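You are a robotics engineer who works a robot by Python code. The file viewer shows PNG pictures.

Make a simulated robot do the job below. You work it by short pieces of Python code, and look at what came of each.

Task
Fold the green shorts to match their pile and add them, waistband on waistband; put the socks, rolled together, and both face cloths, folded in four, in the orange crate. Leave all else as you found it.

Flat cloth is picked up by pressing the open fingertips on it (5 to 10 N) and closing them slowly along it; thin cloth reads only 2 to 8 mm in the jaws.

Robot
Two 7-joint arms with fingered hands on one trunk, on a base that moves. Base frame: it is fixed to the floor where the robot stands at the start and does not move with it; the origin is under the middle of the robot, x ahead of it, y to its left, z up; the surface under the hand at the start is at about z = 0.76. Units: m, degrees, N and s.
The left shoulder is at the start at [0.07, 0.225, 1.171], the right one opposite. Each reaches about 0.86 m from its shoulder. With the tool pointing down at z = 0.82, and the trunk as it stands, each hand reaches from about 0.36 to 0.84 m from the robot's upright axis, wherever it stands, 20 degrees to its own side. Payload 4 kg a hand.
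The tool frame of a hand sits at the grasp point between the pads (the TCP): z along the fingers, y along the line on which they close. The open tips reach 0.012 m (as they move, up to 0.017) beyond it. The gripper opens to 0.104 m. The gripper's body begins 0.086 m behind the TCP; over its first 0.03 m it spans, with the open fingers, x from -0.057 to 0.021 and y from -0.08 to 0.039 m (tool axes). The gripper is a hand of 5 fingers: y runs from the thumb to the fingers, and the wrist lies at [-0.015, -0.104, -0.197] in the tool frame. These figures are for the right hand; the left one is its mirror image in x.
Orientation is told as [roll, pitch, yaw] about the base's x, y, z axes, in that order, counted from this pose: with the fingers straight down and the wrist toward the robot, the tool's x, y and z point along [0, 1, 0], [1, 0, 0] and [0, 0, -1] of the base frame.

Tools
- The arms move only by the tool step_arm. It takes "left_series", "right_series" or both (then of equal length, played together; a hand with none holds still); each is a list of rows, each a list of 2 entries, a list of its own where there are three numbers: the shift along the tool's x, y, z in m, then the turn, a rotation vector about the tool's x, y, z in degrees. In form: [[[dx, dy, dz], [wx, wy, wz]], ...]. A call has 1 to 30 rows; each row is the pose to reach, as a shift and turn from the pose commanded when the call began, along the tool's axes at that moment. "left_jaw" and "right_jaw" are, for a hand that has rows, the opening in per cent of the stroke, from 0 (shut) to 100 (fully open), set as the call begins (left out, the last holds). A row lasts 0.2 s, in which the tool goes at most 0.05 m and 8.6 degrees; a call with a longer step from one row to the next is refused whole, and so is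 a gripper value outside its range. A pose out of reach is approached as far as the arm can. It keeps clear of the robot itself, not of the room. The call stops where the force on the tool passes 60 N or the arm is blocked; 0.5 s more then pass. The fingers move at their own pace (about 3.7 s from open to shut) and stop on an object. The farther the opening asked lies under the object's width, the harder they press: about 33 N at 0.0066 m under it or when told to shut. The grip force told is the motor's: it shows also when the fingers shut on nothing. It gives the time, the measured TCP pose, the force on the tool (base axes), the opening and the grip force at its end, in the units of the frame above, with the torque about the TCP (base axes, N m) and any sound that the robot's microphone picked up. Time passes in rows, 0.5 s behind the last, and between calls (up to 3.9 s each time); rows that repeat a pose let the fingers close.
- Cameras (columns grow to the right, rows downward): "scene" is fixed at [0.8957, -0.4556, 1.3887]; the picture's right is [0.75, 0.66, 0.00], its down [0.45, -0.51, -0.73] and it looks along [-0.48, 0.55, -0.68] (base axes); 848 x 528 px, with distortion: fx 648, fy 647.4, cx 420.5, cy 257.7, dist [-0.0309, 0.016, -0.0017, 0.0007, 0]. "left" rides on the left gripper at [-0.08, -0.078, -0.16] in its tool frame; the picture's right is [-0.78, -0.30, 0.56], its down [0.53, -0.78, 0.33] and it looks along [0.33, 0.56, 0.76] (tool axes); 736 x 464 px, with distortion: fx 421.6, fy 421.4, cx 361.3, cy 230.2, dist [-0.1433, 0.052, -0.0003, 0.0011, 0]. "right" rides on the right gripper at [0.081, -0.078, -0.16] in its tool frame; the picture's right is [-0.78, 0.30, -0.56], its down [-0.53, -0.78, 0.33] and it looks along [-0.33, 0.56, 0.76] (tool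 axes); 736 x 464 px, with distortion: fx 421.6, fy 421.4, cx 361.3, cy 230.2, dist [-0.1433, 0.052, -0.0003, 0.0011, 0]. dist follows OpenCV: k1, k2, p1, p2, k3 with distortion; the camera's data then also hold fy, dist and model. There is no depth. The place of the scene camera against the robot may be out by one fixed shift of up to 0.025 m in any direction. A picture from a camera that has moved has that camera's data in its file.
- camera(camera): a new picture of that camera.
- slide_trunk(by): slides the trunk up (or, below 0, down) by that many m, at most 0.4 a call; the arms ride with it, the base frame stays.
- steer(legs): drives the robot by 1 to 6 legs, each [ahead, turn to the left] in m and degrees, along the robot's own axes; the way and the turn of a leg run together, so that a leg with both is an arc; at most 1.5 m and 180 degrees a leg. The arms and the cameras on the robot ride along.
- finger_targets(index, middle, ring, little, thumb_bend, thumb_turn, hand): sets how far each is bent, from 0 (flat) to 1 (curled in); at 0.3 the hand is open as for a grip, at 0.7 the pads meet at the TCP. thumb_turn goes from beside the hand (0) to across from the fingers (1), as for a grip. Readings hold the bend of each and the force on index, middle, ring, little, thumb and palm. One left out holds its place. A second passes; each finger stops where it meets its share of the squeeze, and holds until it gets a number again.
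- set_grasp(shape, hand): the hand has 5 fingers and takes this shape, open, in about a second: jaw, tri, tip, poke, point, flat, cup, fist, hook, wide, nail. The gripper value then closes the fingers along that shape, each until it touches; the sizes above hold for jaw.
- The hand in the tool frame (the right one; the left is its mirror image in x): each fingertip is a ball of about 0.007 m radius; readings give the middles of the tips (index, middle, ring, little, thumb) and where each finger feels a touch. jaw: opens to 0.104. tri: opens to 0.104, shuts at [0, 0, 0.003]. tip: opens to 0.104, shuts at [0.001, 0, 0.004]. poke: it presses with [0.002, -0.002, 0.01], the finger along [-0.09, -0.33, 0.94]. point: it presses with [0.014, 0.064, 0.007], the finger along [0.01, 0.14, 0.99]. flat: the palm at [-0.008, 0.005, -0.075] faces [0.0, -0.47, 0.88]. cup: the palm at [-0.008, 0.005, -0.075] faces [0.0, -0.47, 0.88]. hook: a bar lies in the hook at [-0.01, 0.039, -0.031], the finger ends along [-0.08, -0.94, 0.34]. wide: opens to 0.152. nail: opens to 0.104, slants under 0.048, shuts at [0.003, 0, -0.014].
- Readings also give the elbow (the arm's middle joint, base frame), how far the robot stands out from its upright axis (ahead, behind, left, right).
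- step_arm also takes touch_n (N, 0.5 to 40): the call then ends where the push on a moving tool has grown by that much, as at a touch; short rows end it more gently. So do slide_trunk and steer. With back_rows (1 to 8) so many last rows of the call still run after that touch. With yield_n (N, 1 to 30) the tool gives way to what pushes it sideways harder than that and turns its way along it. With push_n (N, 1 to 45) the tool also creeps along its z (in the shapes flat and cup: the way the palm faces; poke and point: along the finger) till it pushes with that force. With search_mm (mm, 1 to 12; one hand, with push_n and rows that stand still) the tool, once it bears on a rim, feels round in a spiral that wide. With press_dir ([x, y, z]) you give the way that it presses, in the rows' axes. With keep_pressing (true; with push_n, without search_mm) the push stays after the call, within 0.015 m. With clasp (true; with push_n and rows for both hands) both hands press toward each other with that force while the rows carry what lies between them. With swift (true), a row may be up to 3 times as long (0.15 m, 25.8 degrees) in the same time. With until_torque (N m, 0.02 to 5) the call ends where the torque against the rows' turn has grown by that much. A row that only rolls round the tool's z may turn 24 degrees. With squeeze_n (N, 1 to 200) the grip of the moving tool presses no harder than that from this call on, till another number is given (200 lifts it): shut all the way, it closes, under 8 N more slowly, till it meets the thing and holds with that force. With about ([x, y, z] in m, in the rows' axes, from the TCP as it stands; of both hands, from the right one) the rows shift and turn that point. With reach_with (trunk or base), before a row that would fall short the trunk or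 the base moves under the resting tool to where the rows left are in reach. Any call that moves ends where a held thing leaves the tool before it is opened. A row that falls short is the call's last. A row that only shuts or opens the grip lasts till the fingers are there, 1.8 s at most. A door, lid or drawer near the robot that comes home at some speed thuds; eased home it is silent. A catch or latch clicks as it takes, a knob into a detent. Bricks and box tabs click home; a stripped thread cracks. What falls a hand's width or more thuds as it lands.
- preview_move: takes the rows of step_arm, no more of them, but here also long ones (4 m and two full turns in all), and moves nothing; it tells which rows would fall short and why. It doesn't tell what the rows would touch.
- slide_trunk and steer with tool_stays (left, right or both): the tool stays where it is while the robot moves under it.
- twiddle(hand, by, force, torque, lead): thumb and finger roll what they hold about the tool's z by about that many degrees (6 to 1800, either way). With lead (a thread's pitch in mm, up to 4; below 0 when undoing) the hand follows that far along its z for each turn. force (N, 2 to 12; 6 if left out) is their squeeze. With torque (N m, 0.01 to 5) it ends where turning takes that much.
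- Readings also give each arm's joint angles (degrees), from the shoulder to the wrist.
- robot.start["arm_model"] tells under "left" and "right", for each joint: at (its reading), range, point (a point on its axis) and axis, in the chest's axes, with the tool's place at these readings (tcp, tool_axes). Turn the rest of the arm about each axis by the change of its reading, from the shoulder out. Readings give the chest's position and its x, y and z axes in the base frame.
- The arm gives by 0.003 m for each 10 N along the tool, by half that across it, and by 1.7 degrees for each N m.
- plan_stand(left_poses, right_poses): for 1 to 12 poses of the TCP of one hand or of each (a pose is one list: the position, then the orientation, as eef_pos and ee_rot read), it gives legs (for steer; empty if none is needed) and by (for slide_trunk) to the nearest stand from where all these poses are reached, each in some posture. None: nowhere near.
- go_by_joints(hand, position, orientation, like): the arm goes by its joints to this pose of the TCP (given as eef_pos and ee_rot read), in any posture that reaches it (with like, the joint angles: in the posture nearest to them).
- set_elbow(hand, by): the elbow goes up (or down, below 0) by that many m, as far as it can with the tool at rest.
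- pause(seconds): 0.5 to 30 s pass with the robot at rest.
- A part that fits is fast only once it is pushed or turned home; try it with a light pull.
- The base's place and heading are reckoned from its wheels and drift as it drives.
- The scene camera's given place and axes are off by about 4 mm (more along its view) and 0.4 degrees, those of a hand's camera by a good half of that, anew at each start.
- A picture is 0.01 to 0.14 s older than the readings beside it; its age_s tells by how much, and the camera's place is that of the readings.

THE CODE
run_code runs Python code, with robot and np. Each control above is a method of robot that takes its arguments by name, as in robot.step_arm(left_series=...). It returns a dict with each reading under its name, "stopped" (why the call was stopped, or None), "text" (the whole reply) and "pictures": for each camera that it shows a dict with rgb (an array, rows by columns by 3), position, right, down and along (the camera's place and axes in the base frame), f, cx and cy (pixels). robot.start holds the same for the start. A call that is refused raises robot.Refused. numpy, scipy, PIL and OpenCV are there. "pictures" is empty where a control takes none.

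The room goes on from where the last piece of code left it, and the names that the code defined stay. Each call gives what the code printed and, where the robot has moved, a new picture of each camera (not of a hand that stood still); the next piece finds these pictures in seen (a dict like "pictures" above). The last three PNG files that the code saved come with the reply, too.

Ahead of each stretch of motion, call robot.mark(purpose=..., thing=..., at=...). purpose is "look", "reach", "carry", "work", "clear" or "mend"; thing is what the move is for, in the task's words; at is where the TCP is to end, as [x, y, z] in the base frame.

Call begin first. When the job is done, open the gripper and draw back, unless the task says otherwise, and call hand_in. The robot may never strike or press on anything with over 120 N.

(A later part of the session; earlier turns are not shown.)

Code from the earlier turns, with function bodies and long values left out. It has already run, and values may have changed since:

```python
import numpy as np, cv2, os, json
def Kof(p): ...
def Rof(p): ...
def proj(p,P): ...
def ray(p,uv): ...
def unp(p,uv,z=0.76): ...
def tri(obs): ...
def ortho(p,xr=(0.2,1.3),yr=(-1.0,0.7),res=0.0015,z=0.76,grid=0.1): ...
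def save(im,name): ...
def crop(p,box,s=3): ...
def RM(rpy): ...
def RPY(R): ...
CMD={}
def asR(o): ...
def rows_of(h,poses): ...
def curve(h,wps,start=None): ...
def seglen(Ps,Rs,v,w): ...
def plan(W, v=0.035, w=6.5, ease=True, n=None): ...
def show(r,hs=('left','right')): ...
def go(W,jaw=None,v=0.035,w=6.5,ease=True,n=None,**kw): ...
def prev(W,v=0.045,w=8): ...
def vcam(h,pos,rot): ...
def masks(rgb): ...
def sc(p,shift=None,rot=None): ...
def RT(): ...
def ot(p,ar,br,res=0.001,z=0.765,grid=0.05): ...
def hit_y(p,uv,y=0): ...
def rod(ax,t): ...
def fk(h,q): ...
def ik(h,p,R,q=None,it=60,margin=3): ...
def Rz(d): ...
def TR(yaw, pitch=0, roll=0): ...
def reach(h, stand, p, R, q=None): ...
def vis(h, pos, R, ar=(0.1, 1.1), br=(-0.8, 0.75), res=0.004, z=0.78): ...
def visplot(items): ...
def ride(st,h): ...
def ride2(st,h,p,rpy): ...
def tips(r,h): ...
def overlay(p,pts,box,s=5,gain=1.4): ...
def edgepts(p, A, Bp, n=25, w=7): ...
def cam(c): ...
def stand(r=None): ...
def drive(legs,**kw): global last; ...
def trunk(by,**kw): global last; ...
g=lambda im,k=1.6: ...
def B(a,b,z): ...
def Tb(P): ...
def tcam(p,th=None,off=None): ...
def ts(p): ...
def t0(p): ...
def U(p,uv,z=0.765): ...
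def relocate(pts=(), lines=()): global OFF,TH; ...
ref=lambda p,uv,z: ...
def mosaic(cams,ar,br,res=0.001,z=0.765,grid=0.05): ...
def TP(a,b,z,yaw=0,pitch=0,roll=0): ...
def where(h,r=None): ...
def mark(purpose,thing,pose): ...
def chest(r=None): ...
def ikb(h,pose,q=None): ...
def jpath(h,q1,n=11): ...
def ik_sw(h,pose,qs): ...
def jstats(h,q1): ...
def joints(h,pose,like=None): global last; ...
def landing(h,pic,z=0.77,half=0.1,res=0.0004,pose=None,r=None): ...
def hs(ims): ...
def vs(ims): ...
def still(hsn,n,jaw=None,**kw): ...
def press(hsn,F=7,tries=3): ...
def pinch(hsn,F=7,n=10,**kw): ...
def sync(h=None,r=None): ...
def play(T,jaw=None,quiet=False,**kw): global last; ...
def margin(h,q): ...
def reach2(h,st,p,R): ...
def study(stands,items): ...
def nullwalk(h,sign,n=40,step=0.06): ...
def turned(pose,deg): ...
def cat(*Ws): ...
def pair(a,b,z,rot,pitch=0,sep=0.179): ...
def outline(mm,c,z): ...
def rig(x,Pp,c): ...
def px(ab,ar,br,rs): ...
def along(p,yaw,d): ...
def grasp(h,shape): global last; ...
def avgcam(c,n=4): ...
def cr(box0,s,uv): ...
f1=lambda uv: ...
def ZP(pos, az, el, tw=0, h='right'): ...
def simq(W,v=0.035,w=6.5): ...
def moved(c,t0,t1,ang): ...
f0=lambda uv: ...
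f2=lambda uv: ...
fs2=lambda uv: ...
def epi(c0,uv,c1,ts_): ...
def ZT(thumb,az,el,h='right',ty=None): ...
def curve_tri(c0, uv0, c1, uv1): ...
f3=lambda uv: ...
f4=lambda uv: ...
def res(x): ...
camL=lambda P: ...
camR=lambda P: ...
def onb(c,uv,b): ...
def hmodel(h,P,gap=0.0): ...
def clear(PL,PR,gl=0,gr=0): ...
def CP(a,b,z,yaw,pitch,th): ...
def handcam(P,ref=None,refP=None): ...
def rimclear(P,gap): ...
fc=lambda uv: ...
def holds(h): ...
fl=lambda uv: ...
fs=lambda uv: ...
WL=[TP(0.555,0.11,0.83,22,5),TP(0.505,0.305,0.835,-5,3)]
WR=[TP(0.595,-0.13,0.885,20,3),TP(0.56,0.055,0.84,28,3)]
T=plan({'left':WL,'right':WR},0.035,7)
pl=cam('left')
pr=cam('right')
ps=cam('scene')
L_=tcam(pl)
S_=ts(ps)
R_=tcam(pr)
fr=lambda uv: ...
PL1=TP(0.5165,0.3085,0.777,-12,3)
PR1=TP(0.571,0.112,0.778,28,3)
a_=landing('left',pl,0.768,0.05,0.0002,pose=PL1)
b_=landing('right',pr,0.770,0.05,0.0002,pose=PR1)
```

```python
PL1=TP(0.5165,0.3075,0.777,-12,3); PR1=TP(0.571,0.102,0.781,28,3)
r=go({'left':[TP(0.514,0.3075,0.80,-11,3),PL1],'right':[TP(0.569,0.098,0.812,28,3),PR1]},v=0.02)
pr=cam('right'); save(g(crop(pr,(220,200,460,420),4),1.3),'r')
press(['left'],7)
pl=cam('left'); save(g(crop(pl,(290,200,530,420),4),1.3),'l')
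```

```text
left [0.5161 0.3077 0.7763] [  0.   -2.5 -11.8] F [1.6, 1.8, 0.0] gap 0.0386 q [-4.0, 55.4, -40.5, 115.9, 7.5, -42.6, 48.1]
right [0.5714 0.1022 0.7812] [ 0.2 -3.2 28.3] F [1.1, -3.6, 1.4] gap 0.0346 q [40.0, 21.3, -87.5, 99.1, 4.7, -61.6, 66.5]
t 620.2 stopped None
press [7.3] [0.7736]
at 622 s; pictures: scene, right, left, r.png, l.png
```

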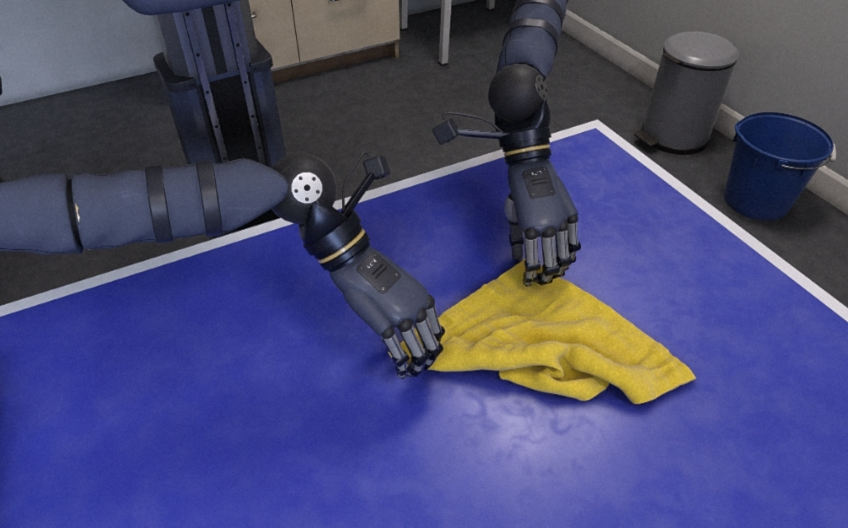

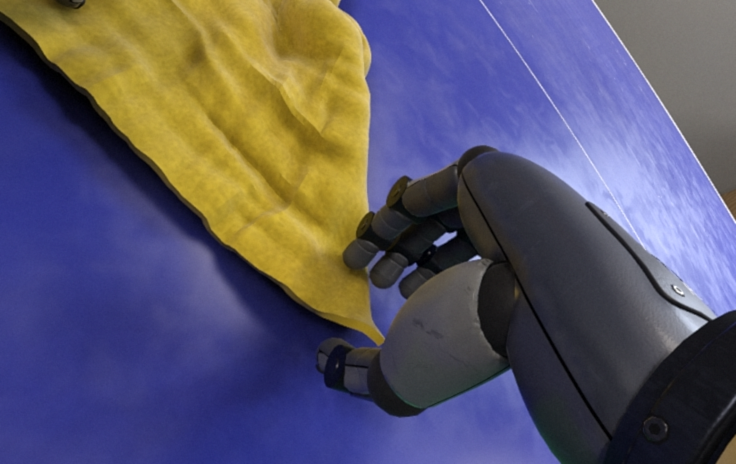

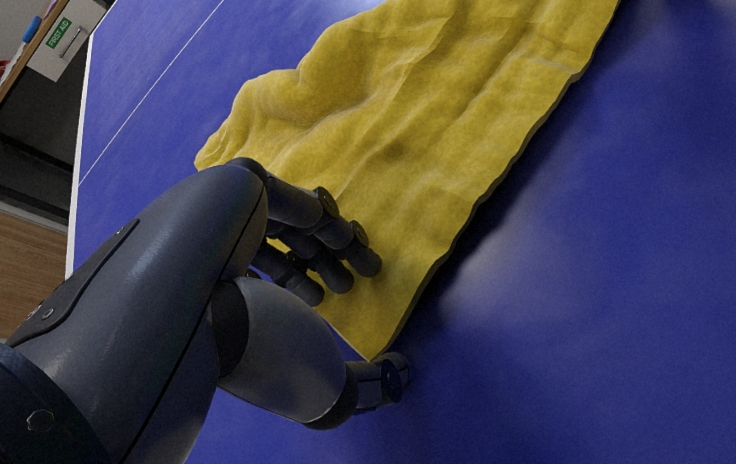

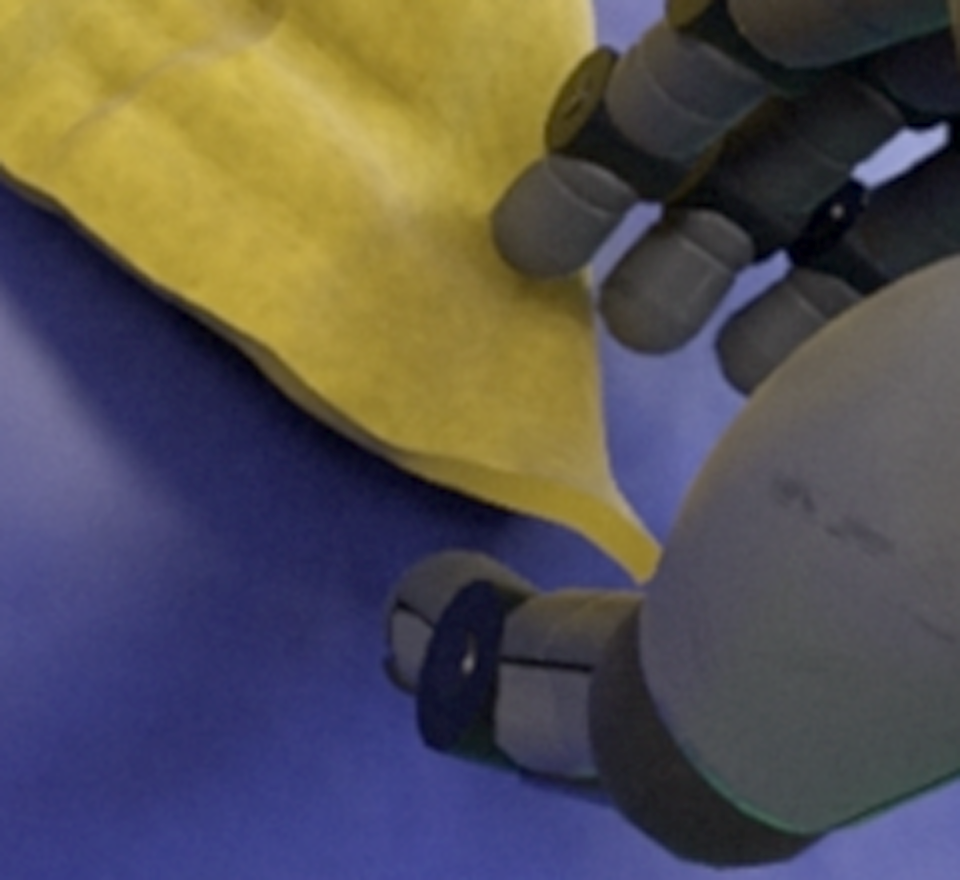

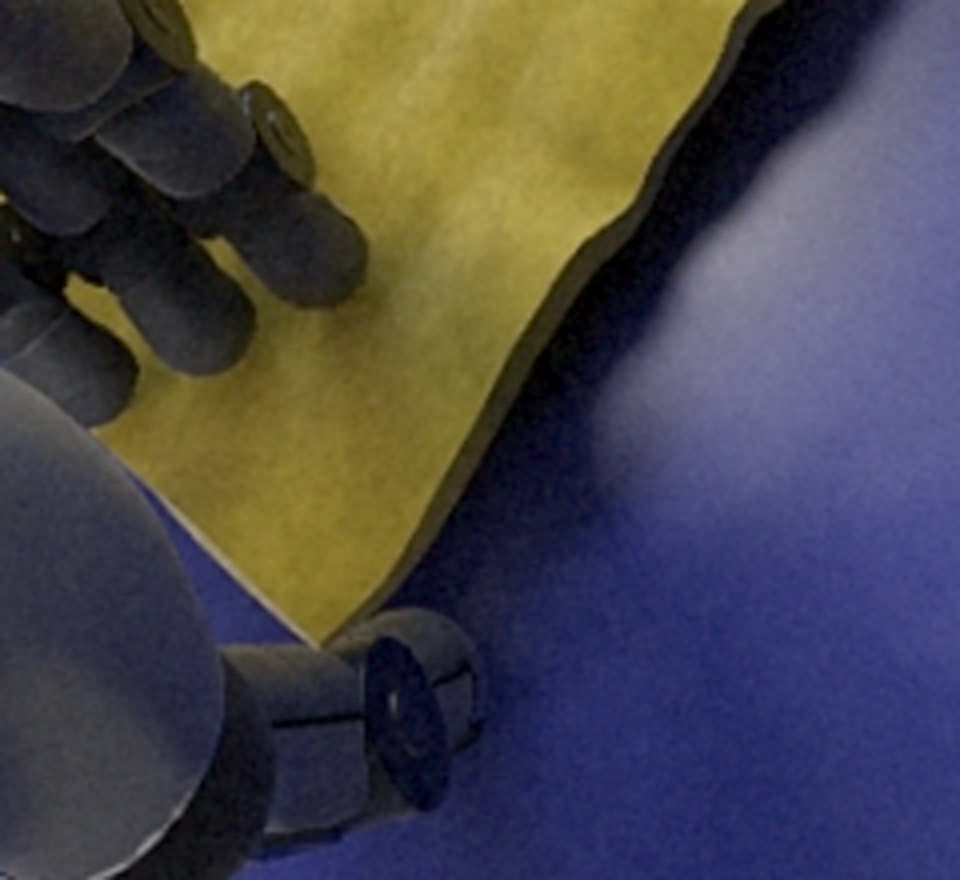

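```python
mark('work','yellow face cloth',TP(0.77,0.277,1.07))
r=still(['left'],9,jaw={'left':0},push_n=7); holds('left')
T={'right':[TP(0.571+0.005*min(1,(i+1)/5),0.102+0.005*min(1,(i+1)/3),0.781-0.003*min(1,(i+1)/2),28,3) for i in range(8)]}
r=play(T,jaw={'right':0}); holds('right')
```

```text
left [0.5174 0.3064 0.7734] [  0.   -2.9 -11.8] F [1.2, 0.2, 6.9] gap 0.0 q [-4.1, 54.8, -40.5, 115.2, 7.0, -41.9, 48.0]
t 625.5 stopped None
left holds [[-0.0057, 0.0028, 0.0038], [0.0064, 0.0041, 0.0041], [0.0282, -0.0012, -0.0002], [0.0425, 0.0027, -0.0118], [-0.0008, -0.0122, 0.0033]]
right [0.5754 0.107  0.7794] [-0.1 -2.9 27.8] F [-0.5, -1.3, 3.2] gap 0.0 q [40.1, 19.9, -87.2, 97.4, 5.2, -61.9, 66.3]
t 627.6 stopped None
right holds [[0.0056, 0.0036, 0.0041], [-0.0124, 0.0022, 0.0052], [-0.0267, 0.0005, 0.0011], [-0.0425, 0.0027, -0.012], [0.0001, -0.0115, 0.0041]]
at 628 s; pictures: scene, right, left
```

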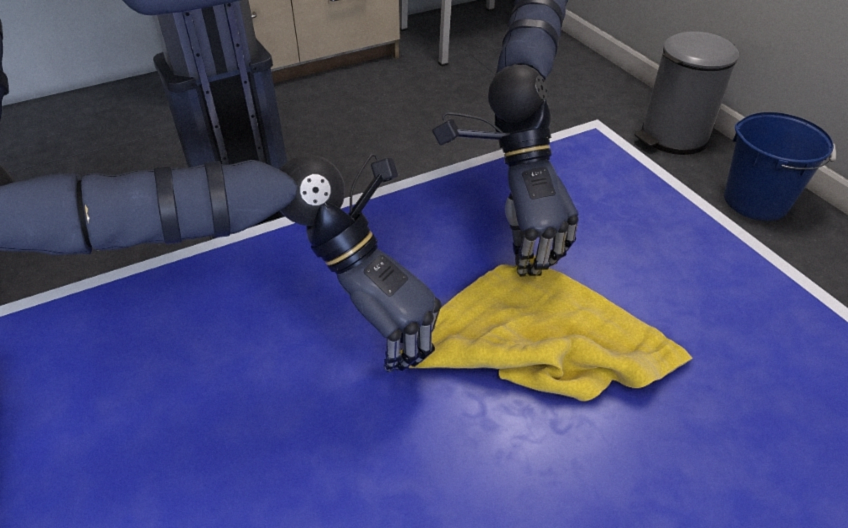

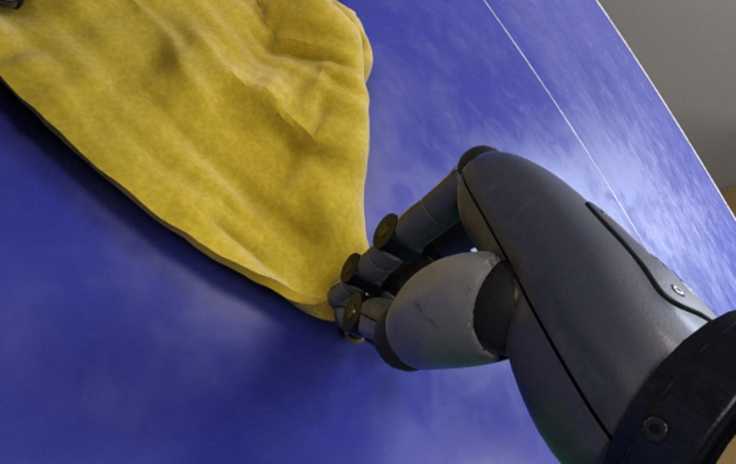

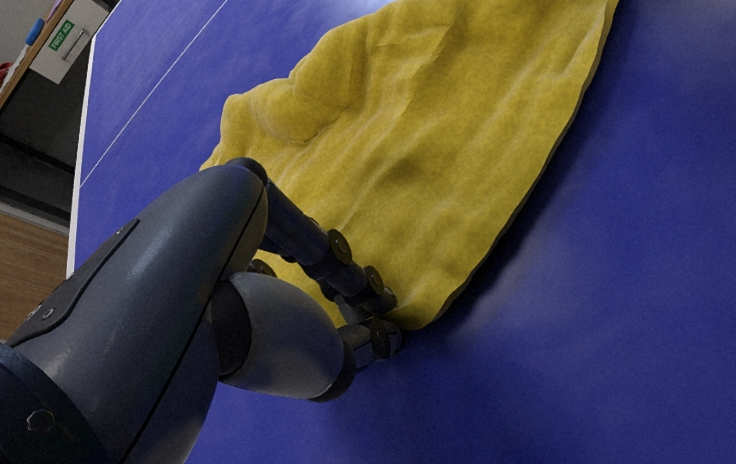

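```python
WL=[TP(0.56,0.300,0.86,-14,5),TP(0.68,0.285,0.99,-14,14),TP(0.765,0.275,1.06,-14,20)]
WR=[TP(0.59,0.092,0.86,22,5),TP(0.68,0.072,0.99,16,14),TP(0.765,0.060,1.06,14,20)]
T=plan({'left':WL,'right':WR},0.035,7); print([clear(a_,b_)[0][0] for a_,b_ in zip(T['left'],T['right'])])
r=prev({'left':WL,'right':WR})
if 'fall short' not in r['text']:
    r=play(T); holds('left'); holds('right')
    ps=cam('scene')
```

```text
[np.float64(0.059), np.float64(0.058), np.float64(0.057), np.float64(0.057), np.float64(0.058), np.float64(0.059), np.float64(0.059), np.float64(0.059), np.float64(0.06), np.float64(0.06), np.float64(0.062), np.float64(0.063), np.float64(0.063), np.float64(0.064)]
every row is in reach
left fingertips at the last pose, as now bent (base frame): [[0.83, 0.0, 1.055], [0.838, 0.011, 1.055], [0.844, 0.031, 1.057], [0.852, 0.045, 1.07], [0.821, 0.012, 1.05]]
right fingertips at the last pose, as now bent (base frame): [[0.761, -0.19, 1.056], [0.761, -0.208, 1.056], [0.755, -0.223, 1.058], [0.751, -0.238, 1.071], [0.755, -0.196, 1.056]]
left [0.7654 0.2758 1.0575] [  0.1 -19.8 -14.4] F [0.6, 1.6, -2.2] gap 0.0 q [43.5, 43.2, -37.7, 105.5, 37.9, -59.9, 26.1]
right [0.7658 0.0603 1.0597] [ -0.  -20.3  14. ] F [-0.4, -3.0, 0.5] gap 0.0 q [63.4, 23.9, -67.9, 102.3, 18.9, -73.8, 60.2]
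t 631.2 stopped None
left holds [[-0.0066, 0.0041, 0.0053], [0.0076, 0.005, 0.0041], [0.0282, -0.0012, -0.0002], [0.0425, 0.0027, -0.0118], [-0.0008, -0.0107, 0.0027]]
right holds [[0.0065, 0.0031, 0.0038], [-0.0115, 0.0027, 0.0052], [-0.0267, 0.0005, 0.0011], [-0.0425, 0.0027, -0.012], [-0.0011, -0.0022, 0.002]]
at 632 s; pictures: scene, right, left
```

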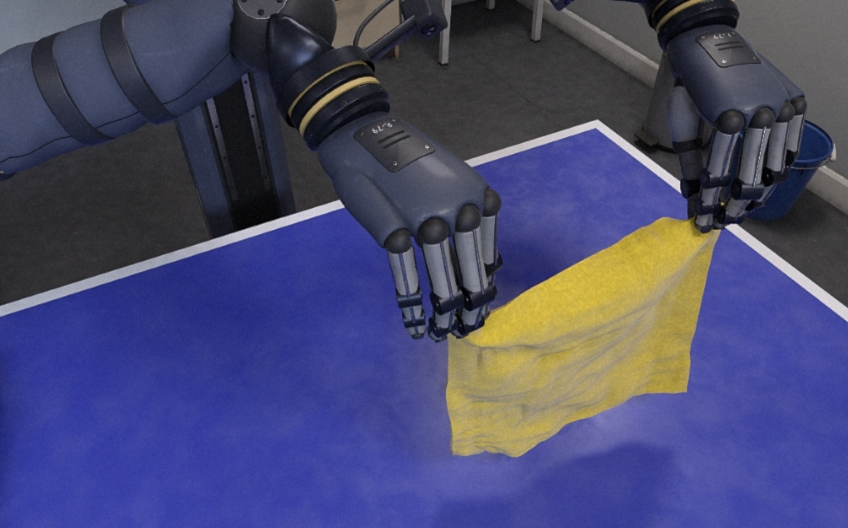

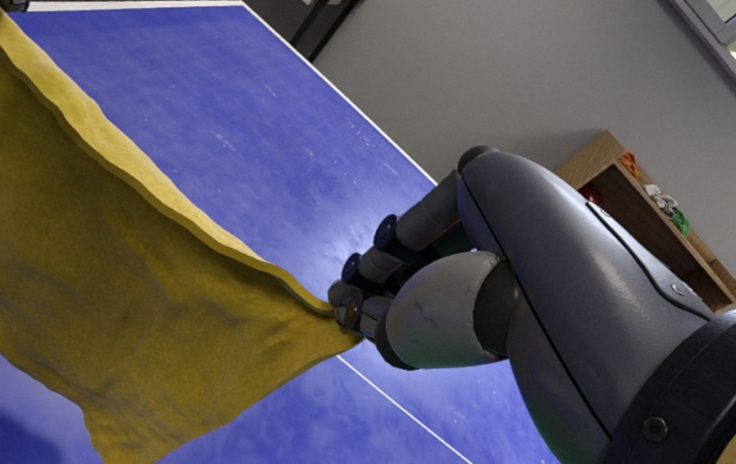

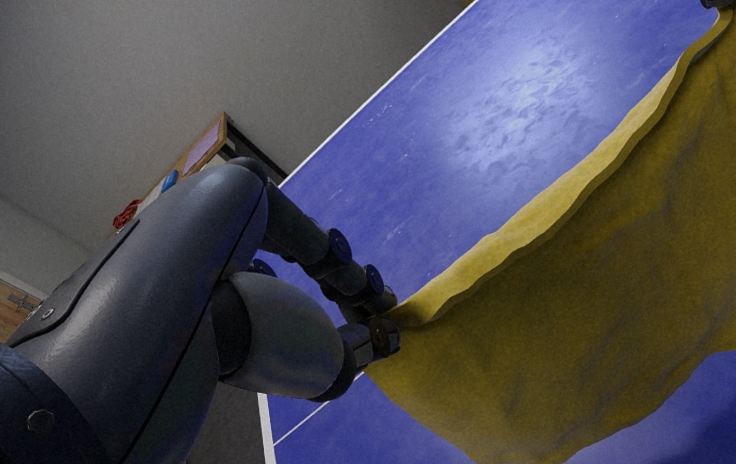

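```python
ps=cam('scene'); pl=cam('left'); pr=cam('right')
S_=ts(ps); L_=tcam(pl); R_=tcam(pr)
save(crop(ps,(420,190,750,500),3),'s'); save(g(crop(pr,(0,200,420,464),2.5),1.5),'r'); save(g(crop(pl,(320,200,736,464),2.5),1.5),'l')
```

```text
at 635 s; pictures: s.png, r.png, l.png
```

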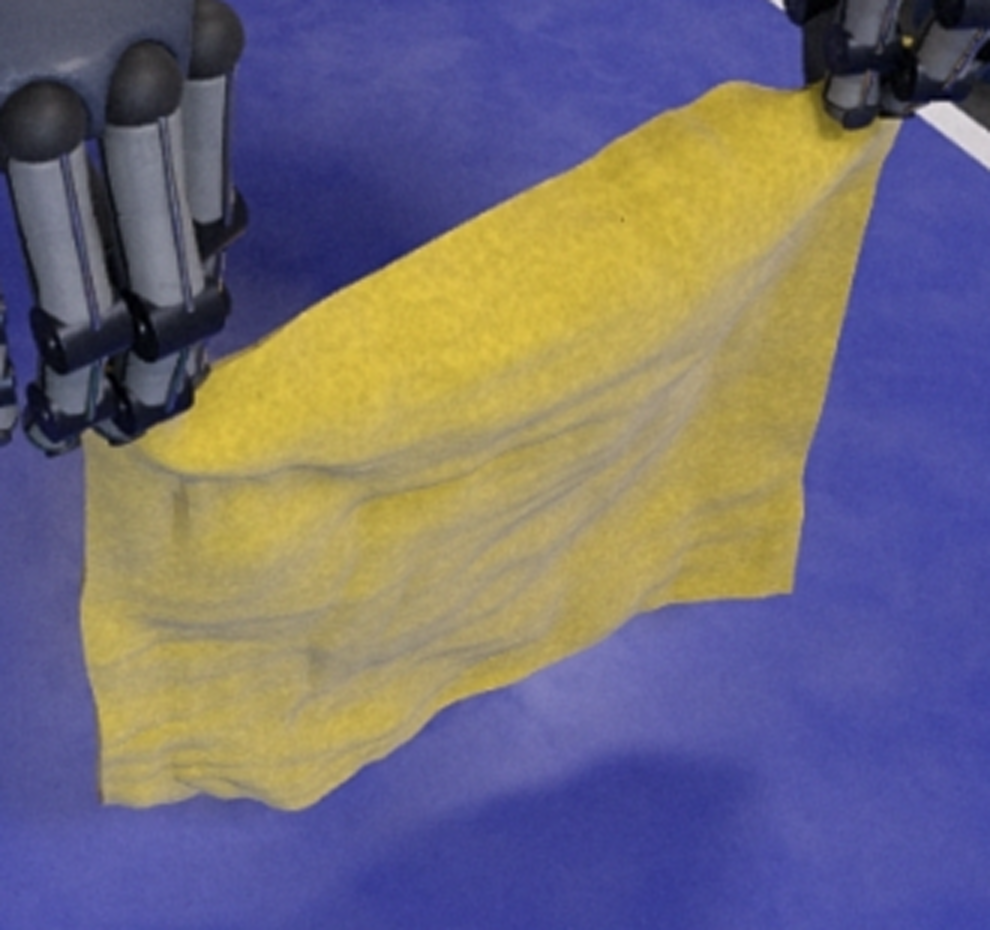

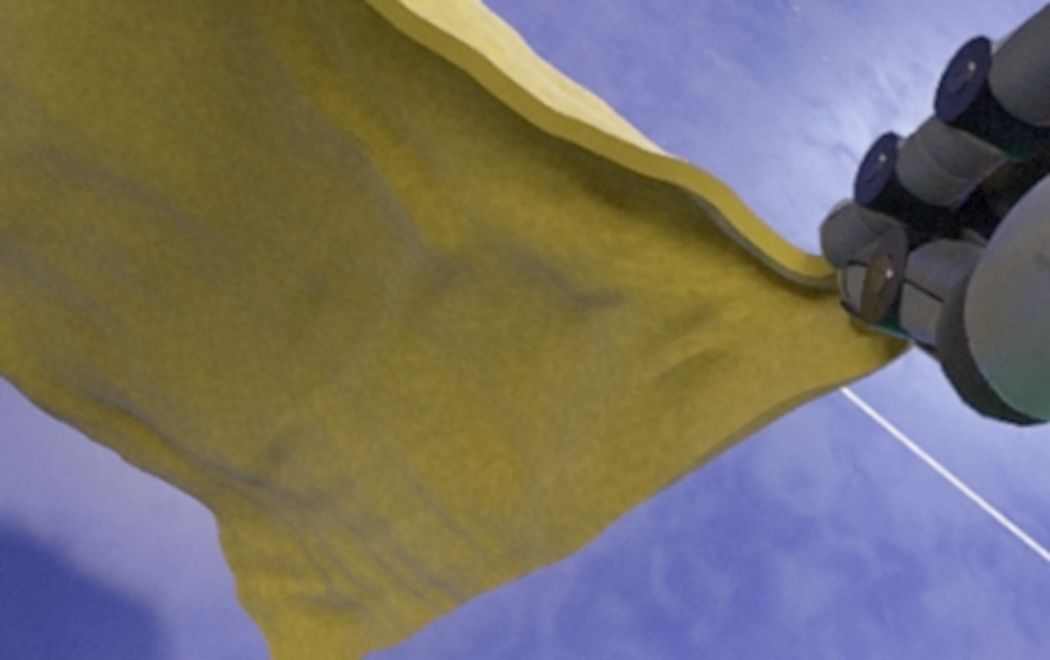

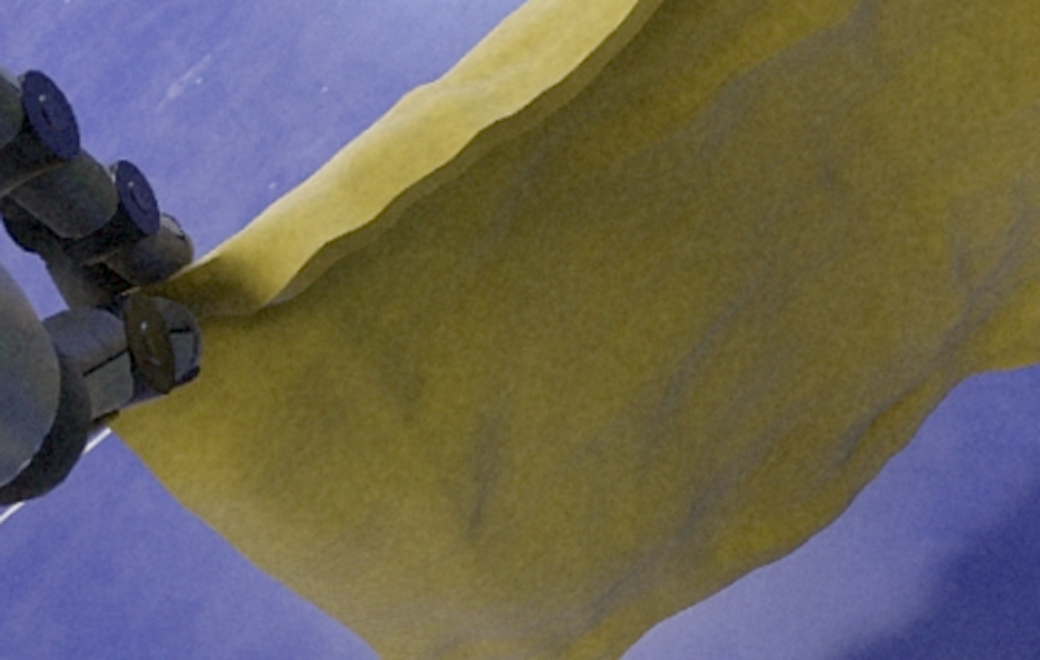

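```python
import inspect
s=cam('scene'); l=cam('left'); r=cam('right')
save(s['rgb'],'s'); save(g(l['rgb'],1.3),'l'); save(g(r['rgb'],1.3),'r')
print(where('left'),where('right'))
```

```text
(array([0.7654, 0.2758, 1.0575]), array([  0.1, -19.8, -14.4])) (array([0.7658, 0.0603, 1.0597]), array([ -0. , -20.3,  14. ]))
at 635 s; pictures: s.png, l.png, r.png
```

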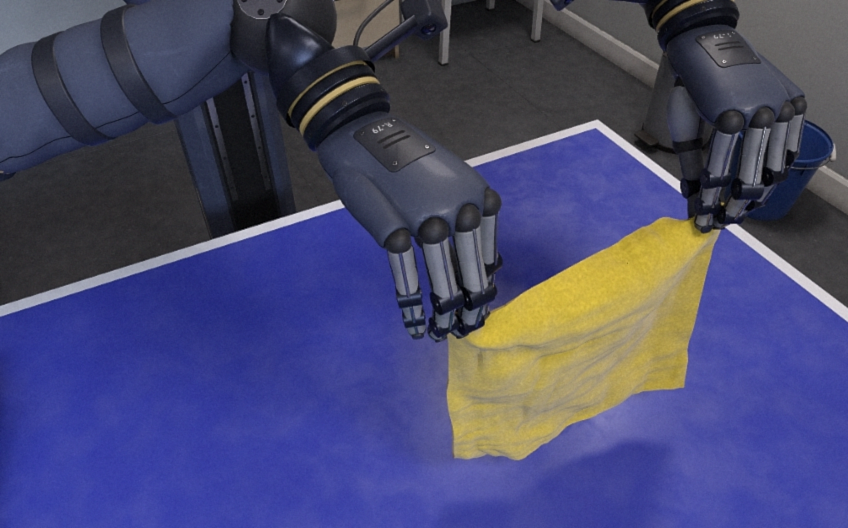

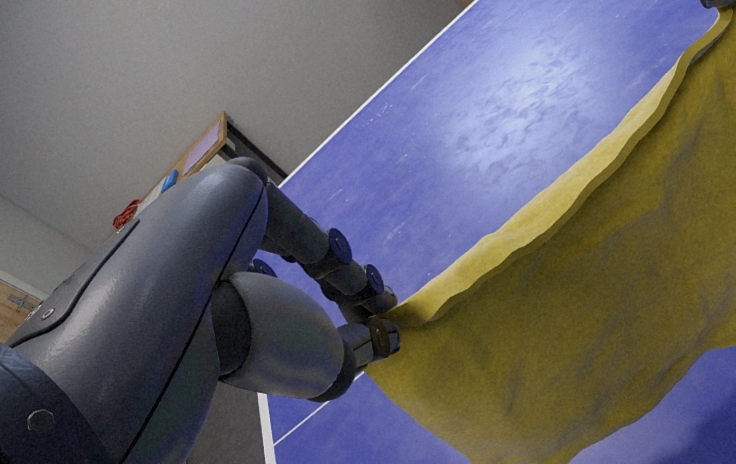

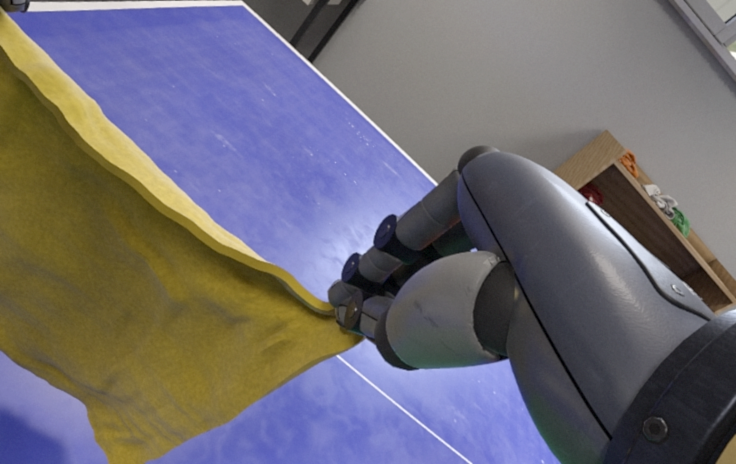

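```python
def both(a,z,p,sep=0.222,dl=(0,0),bc=0.168):
    return TP(a+dl[0],bc+sep/2,z+dl[1],-14,p),TP(a,bc-sep/2,z,14,p)
W=[both(0.775,1.033,19,0.219,(0,-0.004)),both(0.750,1.008,16,0.221,(0.002,-0.006)),both(0.700,0.972,12,0.222,(0.004,-0.007))]
Wd={'left':[w[0] for w in W],'right':[w[1] for w in W]}
r=prev(Wd); print('fall short' in r['text'])
mark('work','yellow face cloth',W[-1][1])
r=go(Wd,v=0.022)
holds('left');holds('right')
s=cam('scene'); l=cam('left'); r_=cam('right')
save(s['rgb'],'s'); save(g(l['rgb'],1.3),'l'); save(g(r_['rgb'],1.3),'r')
```

```text
every row is in reach
left fingertips at the last pose, as now bent (base frame): [[0.773, 0.023, 0.961], [0.781, 0.033, 0.962], [0.787, 0.055, 0.965], [0.796, 0.067, 0.977], [0.763, 0.035, 0.96]]
right fingertips at the last pose, as now bent (base frame): [[0.699, -0.171, 0.969], [0.697, -0.189, 0.968], [0.692, -0.204, 0.971], [0.69, -0.22, 0.984], [0.693, -0.178, 0.969]]
False
left [0.7041 0.2785 0.9651] [ -0.1 -11.8 -13.9] F [0.2, 0.7, 0.0] gap 0.0 q [32.6, 47.0, -40.3, 110.5, 33.7, -58.8, 30.8]
right [0.6991 0.0568 0.9719] [ -0.1 -11.8  14.1] F [0.3, -0.8, 1.8] gap 0.0 q [54.9, 25.3, -72.0, 107.5, 16.6, -77.3, 64.1]
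t 637.0 stopped None
left holds [[-0.0066, 0.0041, 0.0053], [0.0076, 0.005, 0.0041], [0.0282, -0.0012, -0.0002], [0.0425, 0.0027, -0.0118], [-0.0008, -0.0107, 0.0027]]
right holds [[0.0065, 0.0031, 0.0038], [-0.0115, 0.0027, 0.0052], [-0.0267, 0.0005, 0.0011], [-0.0425, 0.0027, -0.012], [-0.0011, -0.0022, 0.002]]
at 638 s; pictures: scene, right, left, s.png, l.png, r.png
```

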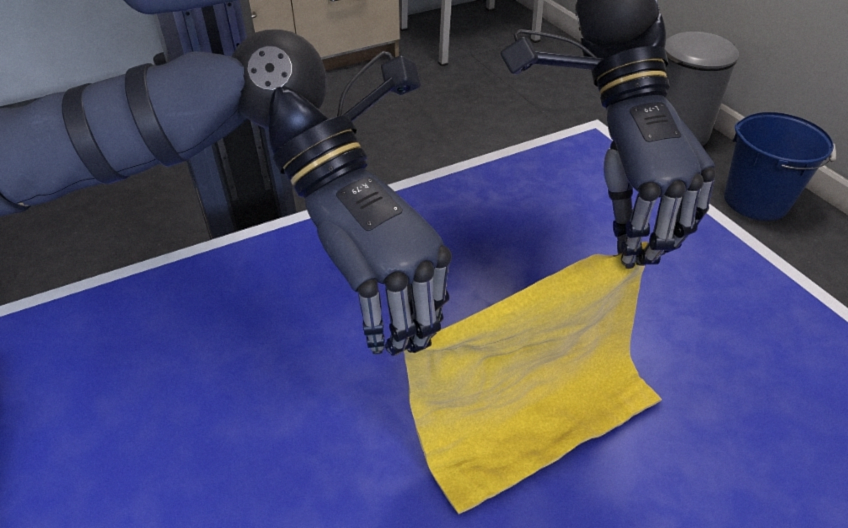

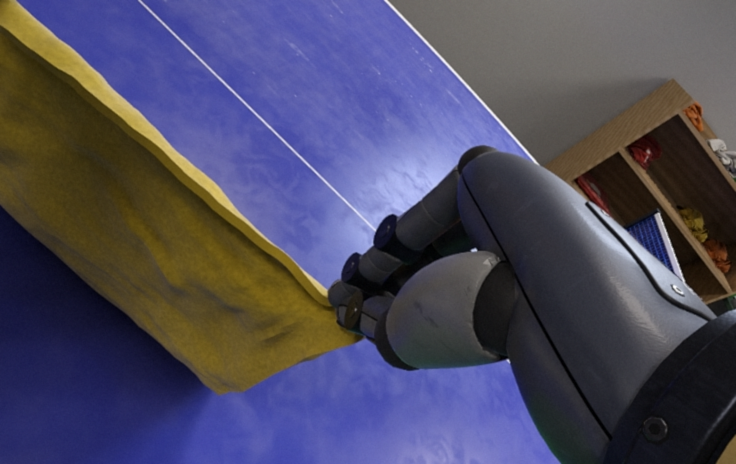

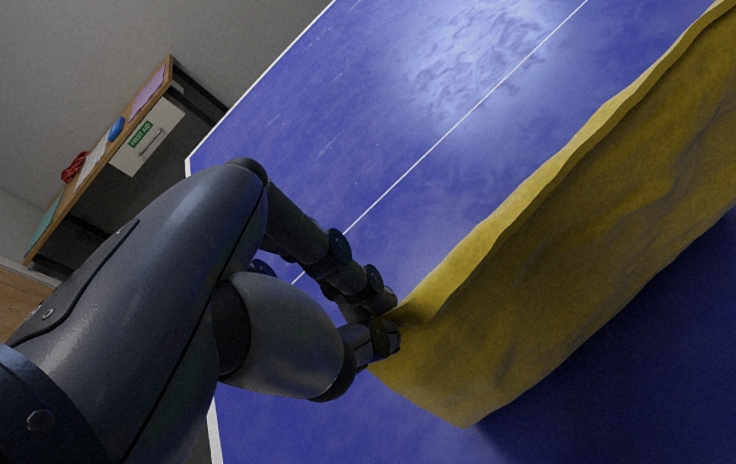

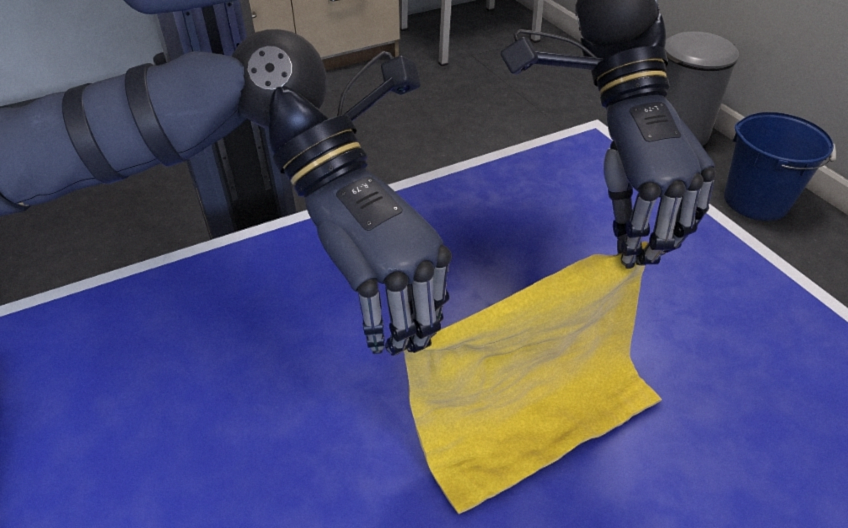

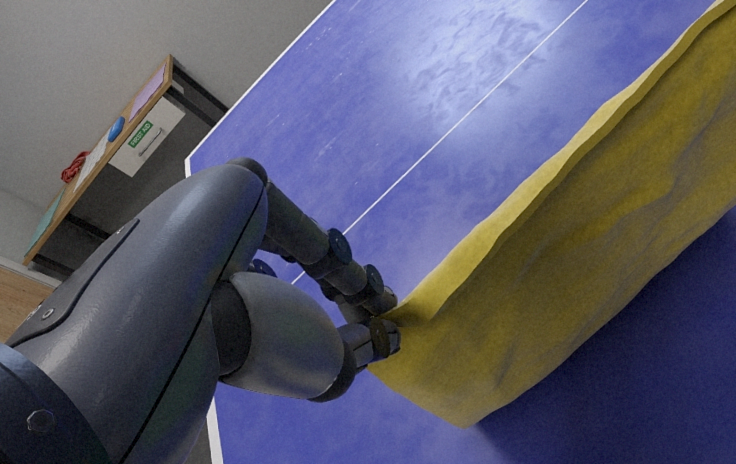

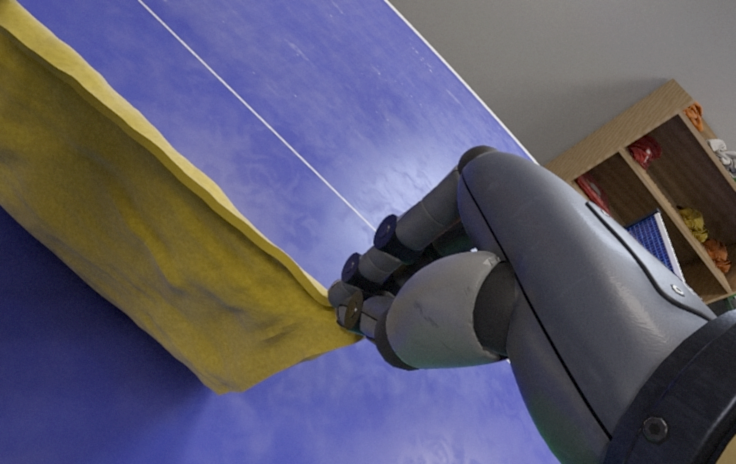

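```python
W=[both(0.615,0.890,5,0.222,(0.008,-0.007)),both(0.53,0.842,-2,0.222,(0.012,-0.005)),both(0.475,0.825,-5,0.222,(0.014,-0.002))]
Wd={'left':[w[0] for w in W],'right':[w[1] for w in W]}
r=prev(Wd); print('fall short' in r['text'])
mark('work','yellow face cloth',W[-1][1])
r=go(Wd,v=0.025)
holds('left');holds('right')
s=cam('scene')
save(ortho(ts(s),(0.40,0.82),(-0.05,0.39),0.0006,0.765,0.05),'o')
```

```text
every row is in reach
left fingertips at the last pose, as now bent (base frame): [[0.57, 0.095, 0.817], [0.578, 0.106, 0.818], [0.585, 0.126, 0.823], [0.596, 0.137, 0.834], [0.56, 0.108, 0.821]]
right fingertips at the last pose, as now bent (base frame): [[0.487, -0.095, 0.821], [0.485, -0.113, 0.82], [0.481, -0.128, 0.824], [0.482, -0.144, 0.837], [0.481, -0.102, 0.823]]
False
left [0.4892 0.2782 0.8225] [  0.    4.8 -14. ] F [1.5, -0.2, 0.8] gap 0.0 q [2.6, 57.6, -44.3, 126.8, 17.3, -58.4, 45.3]
right [0.4751 0.0578 0.8248] [ 0.   5.1 13.9] F [1.2, -2.3, 1.2] gap 0.0 q [34.2, 24.8, -86.5, 119.6, 4.6, -89.0, 77.7]
t 640.8 stopped None
left holds [[-0.0061, 0.0051, 0.0038], [0.0066, 0.004, 0.0039], [0.0282, -0.0012, -0.0002], [0.0425, 0.0027, -0.0118], [-0.0013, -0.0111, 0.0026]]
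right holds [[0.0065, 0.0031, 0.0038], [-0.0115, 0.0027, 0.0052], [-0.0267, 0.0005, 0.0011], [-0.0425, 0.0027, -0.012], [-0.0011, -0.0022, 0.002]]
at 641 s; pictures: scene, right, left, o.png
```

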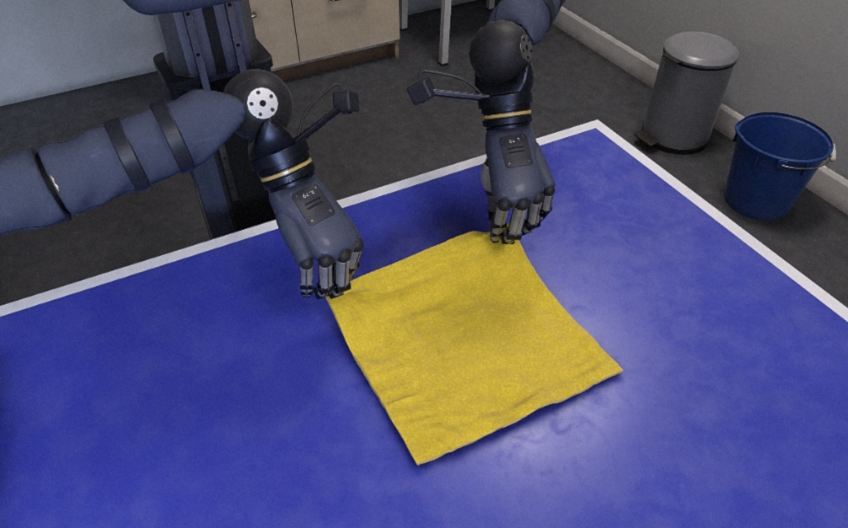

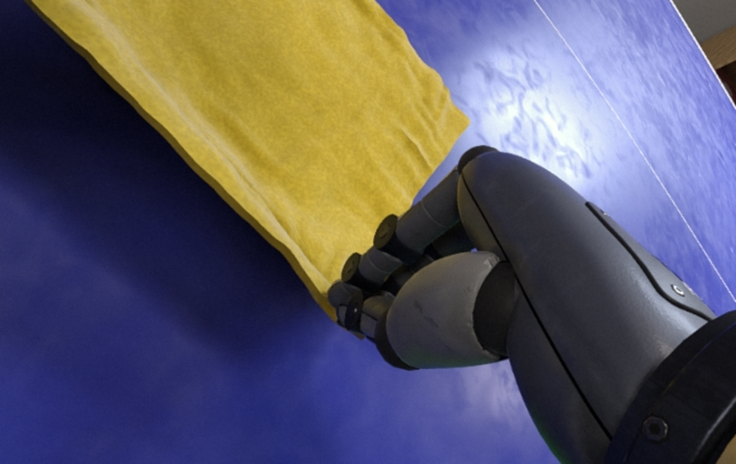

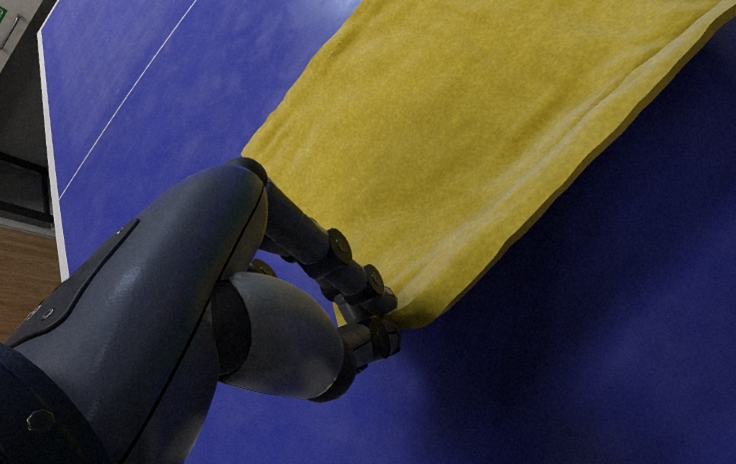

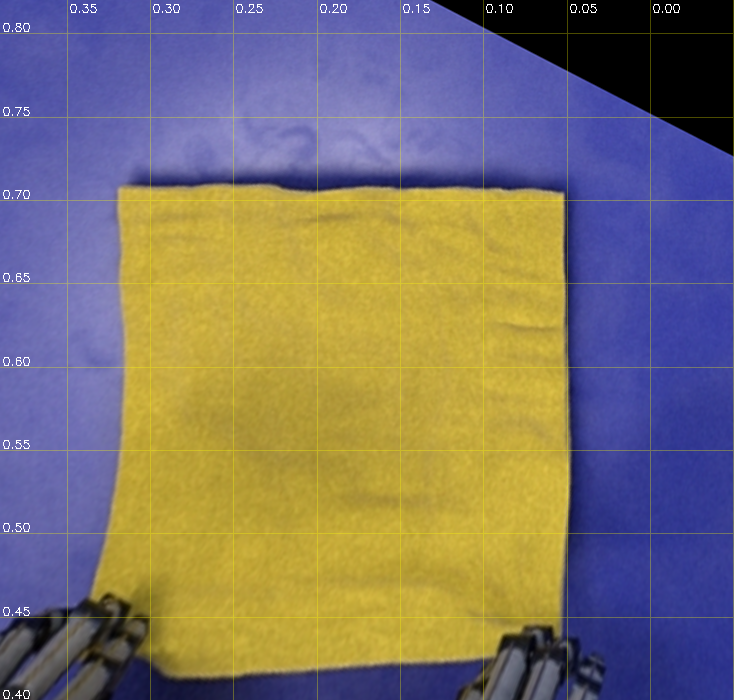

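```python
W=[both(0.515,0.862,-9,0.222,(0.008,-0.006),0.169),both(0.575,0.878,-16,0.222,(0.0,-0.008),0.170),both(0.64,0.846,-24,0.222,(-0.007,-0.004),0.171),both(0.692,0.795,-30,0.222,(-0.011,0.0),0.171)]
Wd={'left':[w[0] for w in W],'right':[w[1] for w in W]}
r=prev(Wd); print('fall short' in r['text'])
mark('work','yellow face cloth',W[-1][1])
r=go(Wd,v=0.025)
holds('left');holds('right')
s=cam('scene')
save(ortho(ts(s),(0.50,0.80),(-0.02,0.38),0.0005,0.77,0.05),'o')
```

```text
every row is in reach
left fingertips at the last pose, as now bent (base frame): [[0.75, 0.036, 0.79], [0.757, 0.047, 0.789], [0.767, 0.066, 0.795], [0.782, 0.073, 0.804], [0.742, 0.048, 0.798]]
right fingertips at the last pose, as now bent (base frame): [[0.69, -0.166, 0.791], [0.687, -0.184, 0.79], [0.685, -0.199, 0.795], [0.692, -0.215, 0.805], [0.686, -0.173, 0.795]]
False
left [0.6803 0.2822 0.7941] [ -0.2  30.1 -13.9] F [-0.1, -2.2, -0.2] gap 0.0 q [42.9, 25.8, -50.3, 67.1, 45.7, -78.4, 11.8]
right [0.6917 0.0604 0.7958] [ 0.1 30.2 13.9] F [0.6, 0.0, 2.1] gap 0.0 q [53.2, 4.1, -68.3, 53.4, 46.3, -75.6, 34.7]
t 643.9 stopped None
left holds [[-0.0059, 0.003, 0.0038], [0.0066, 0.004, 0.0039], [0.0282, -0.0012, -0.0002], [0.0425, 0.0027, -0.0118], [-0.0013, -0.0111, 0.0026]]
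right holds [[0.0065, 0.0031, 0.0038], [-0.0126, 0.0023, 0.0049], [-0.0267, 0.0005, 0.0011], [-0.0425, 0.0027, -0.012], [-0.0011, -0.0022, 0.002]]
at 644 s; pictures: scene, right, left, o.png
```

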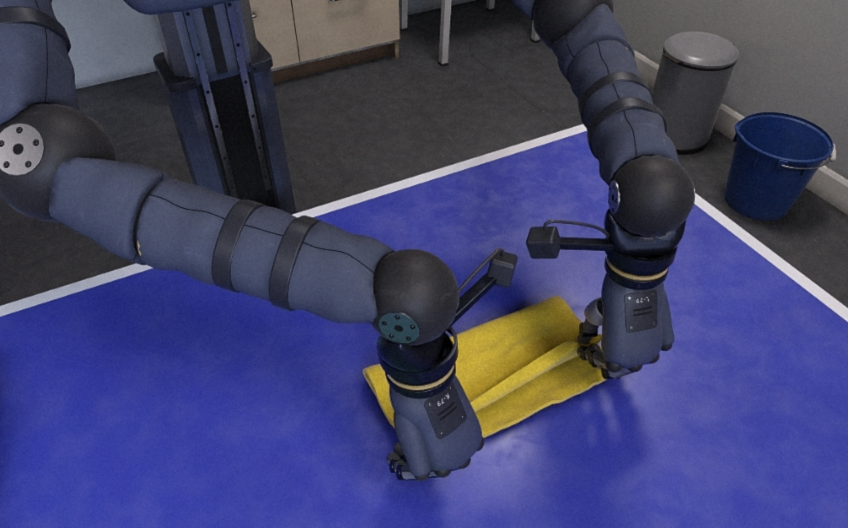

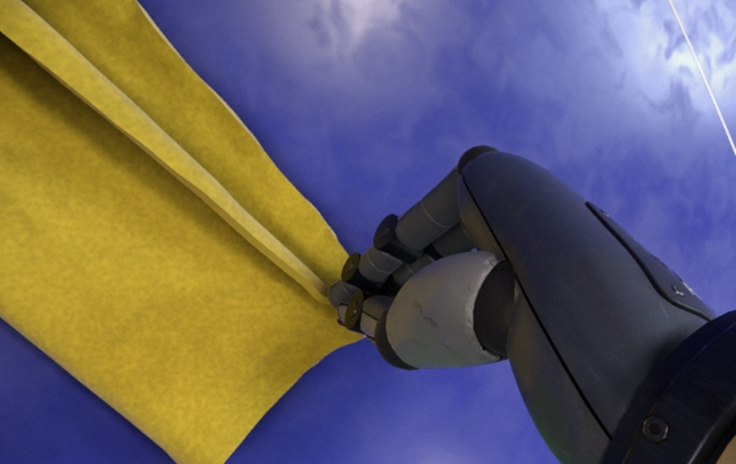

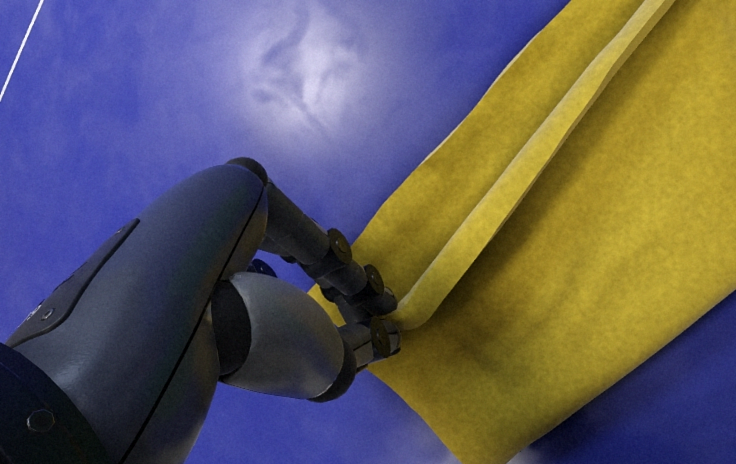

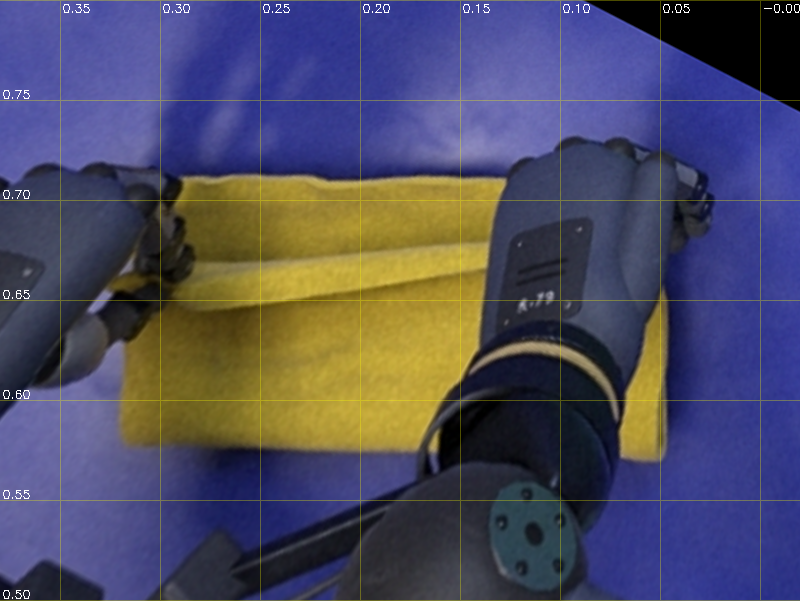

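```python
W=[both(0.712,0.794,-30,0.222,(-0.008,0.0),0.171),both(0.738,0.803,-27,0.226,(-0.004,0.0),0.171),both(0.748,0.845,-18,0.235,(0,0.0),0.174)]
Wd={'left':[w[0] for w in W]+[TP(0.725,0.335,0.905,-30,-2)],'right':[w[1] for w in W]+[TP(0.715,0.075,0.915,14,-6)]}
r=prev(Wd); print('fall short' in r['text'])
mark('clear','yellow face cloth',Wd['right'][-1])
T=plan(Wd,v=0.022)
T={h:[CMD[h]]*4+T[h] for h in T}
r=play(T,jaw={'left':28,'right':28})
s=cam('scene')
save(ortho(ts(s),(0.50,0.80),(-0.02,0.38),0.0005,0.77,0.05),'o')
save(mosaic([('left',cam('left')),('right',cam('right'))],(0.50,0.80),(-0.02,0.38),0.0005,0.77,0.05),'m')
```

```text
every row is in reach
left fingertips at the last pose, as now bent (base frame): [[0.809, 0.07, 0.902], [0.82, 0.078, 0.902], [0.832, 0.095, 0.906], [0.846, 0.102, 0.918], [0.803, 0.085, 0.903]]
right fingertips at the last pose, as now bent (base frame): [[0.718, -0.16, 0.911], [0.716, -0.179, 0.91], [0.712, -0.192, 0.914], [0.714, -0.209, 0.927], [0.712, -0.166, 0.913]]
False
left [0.7251 0.3347 0.9061] [  0.3   2.  -30.4] F [0.7, 0.5, -0.2] gap 0.0294 q [39.1, 43.6, -40.1, 86.6, 59.9, -61.2, -8.9]
right [0.7143 0.0737 0.9153] [ 0.1  5.7 13.8] F [0.1, 0.0, 0.6] gap 0.0284 q [56.3, 16.1, -69.7, 87.2, 32.4, -77.4, 53.4]
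t 648.0 stopped None
at 648 s; pictures: scene, right, left, o.png, m.png
```

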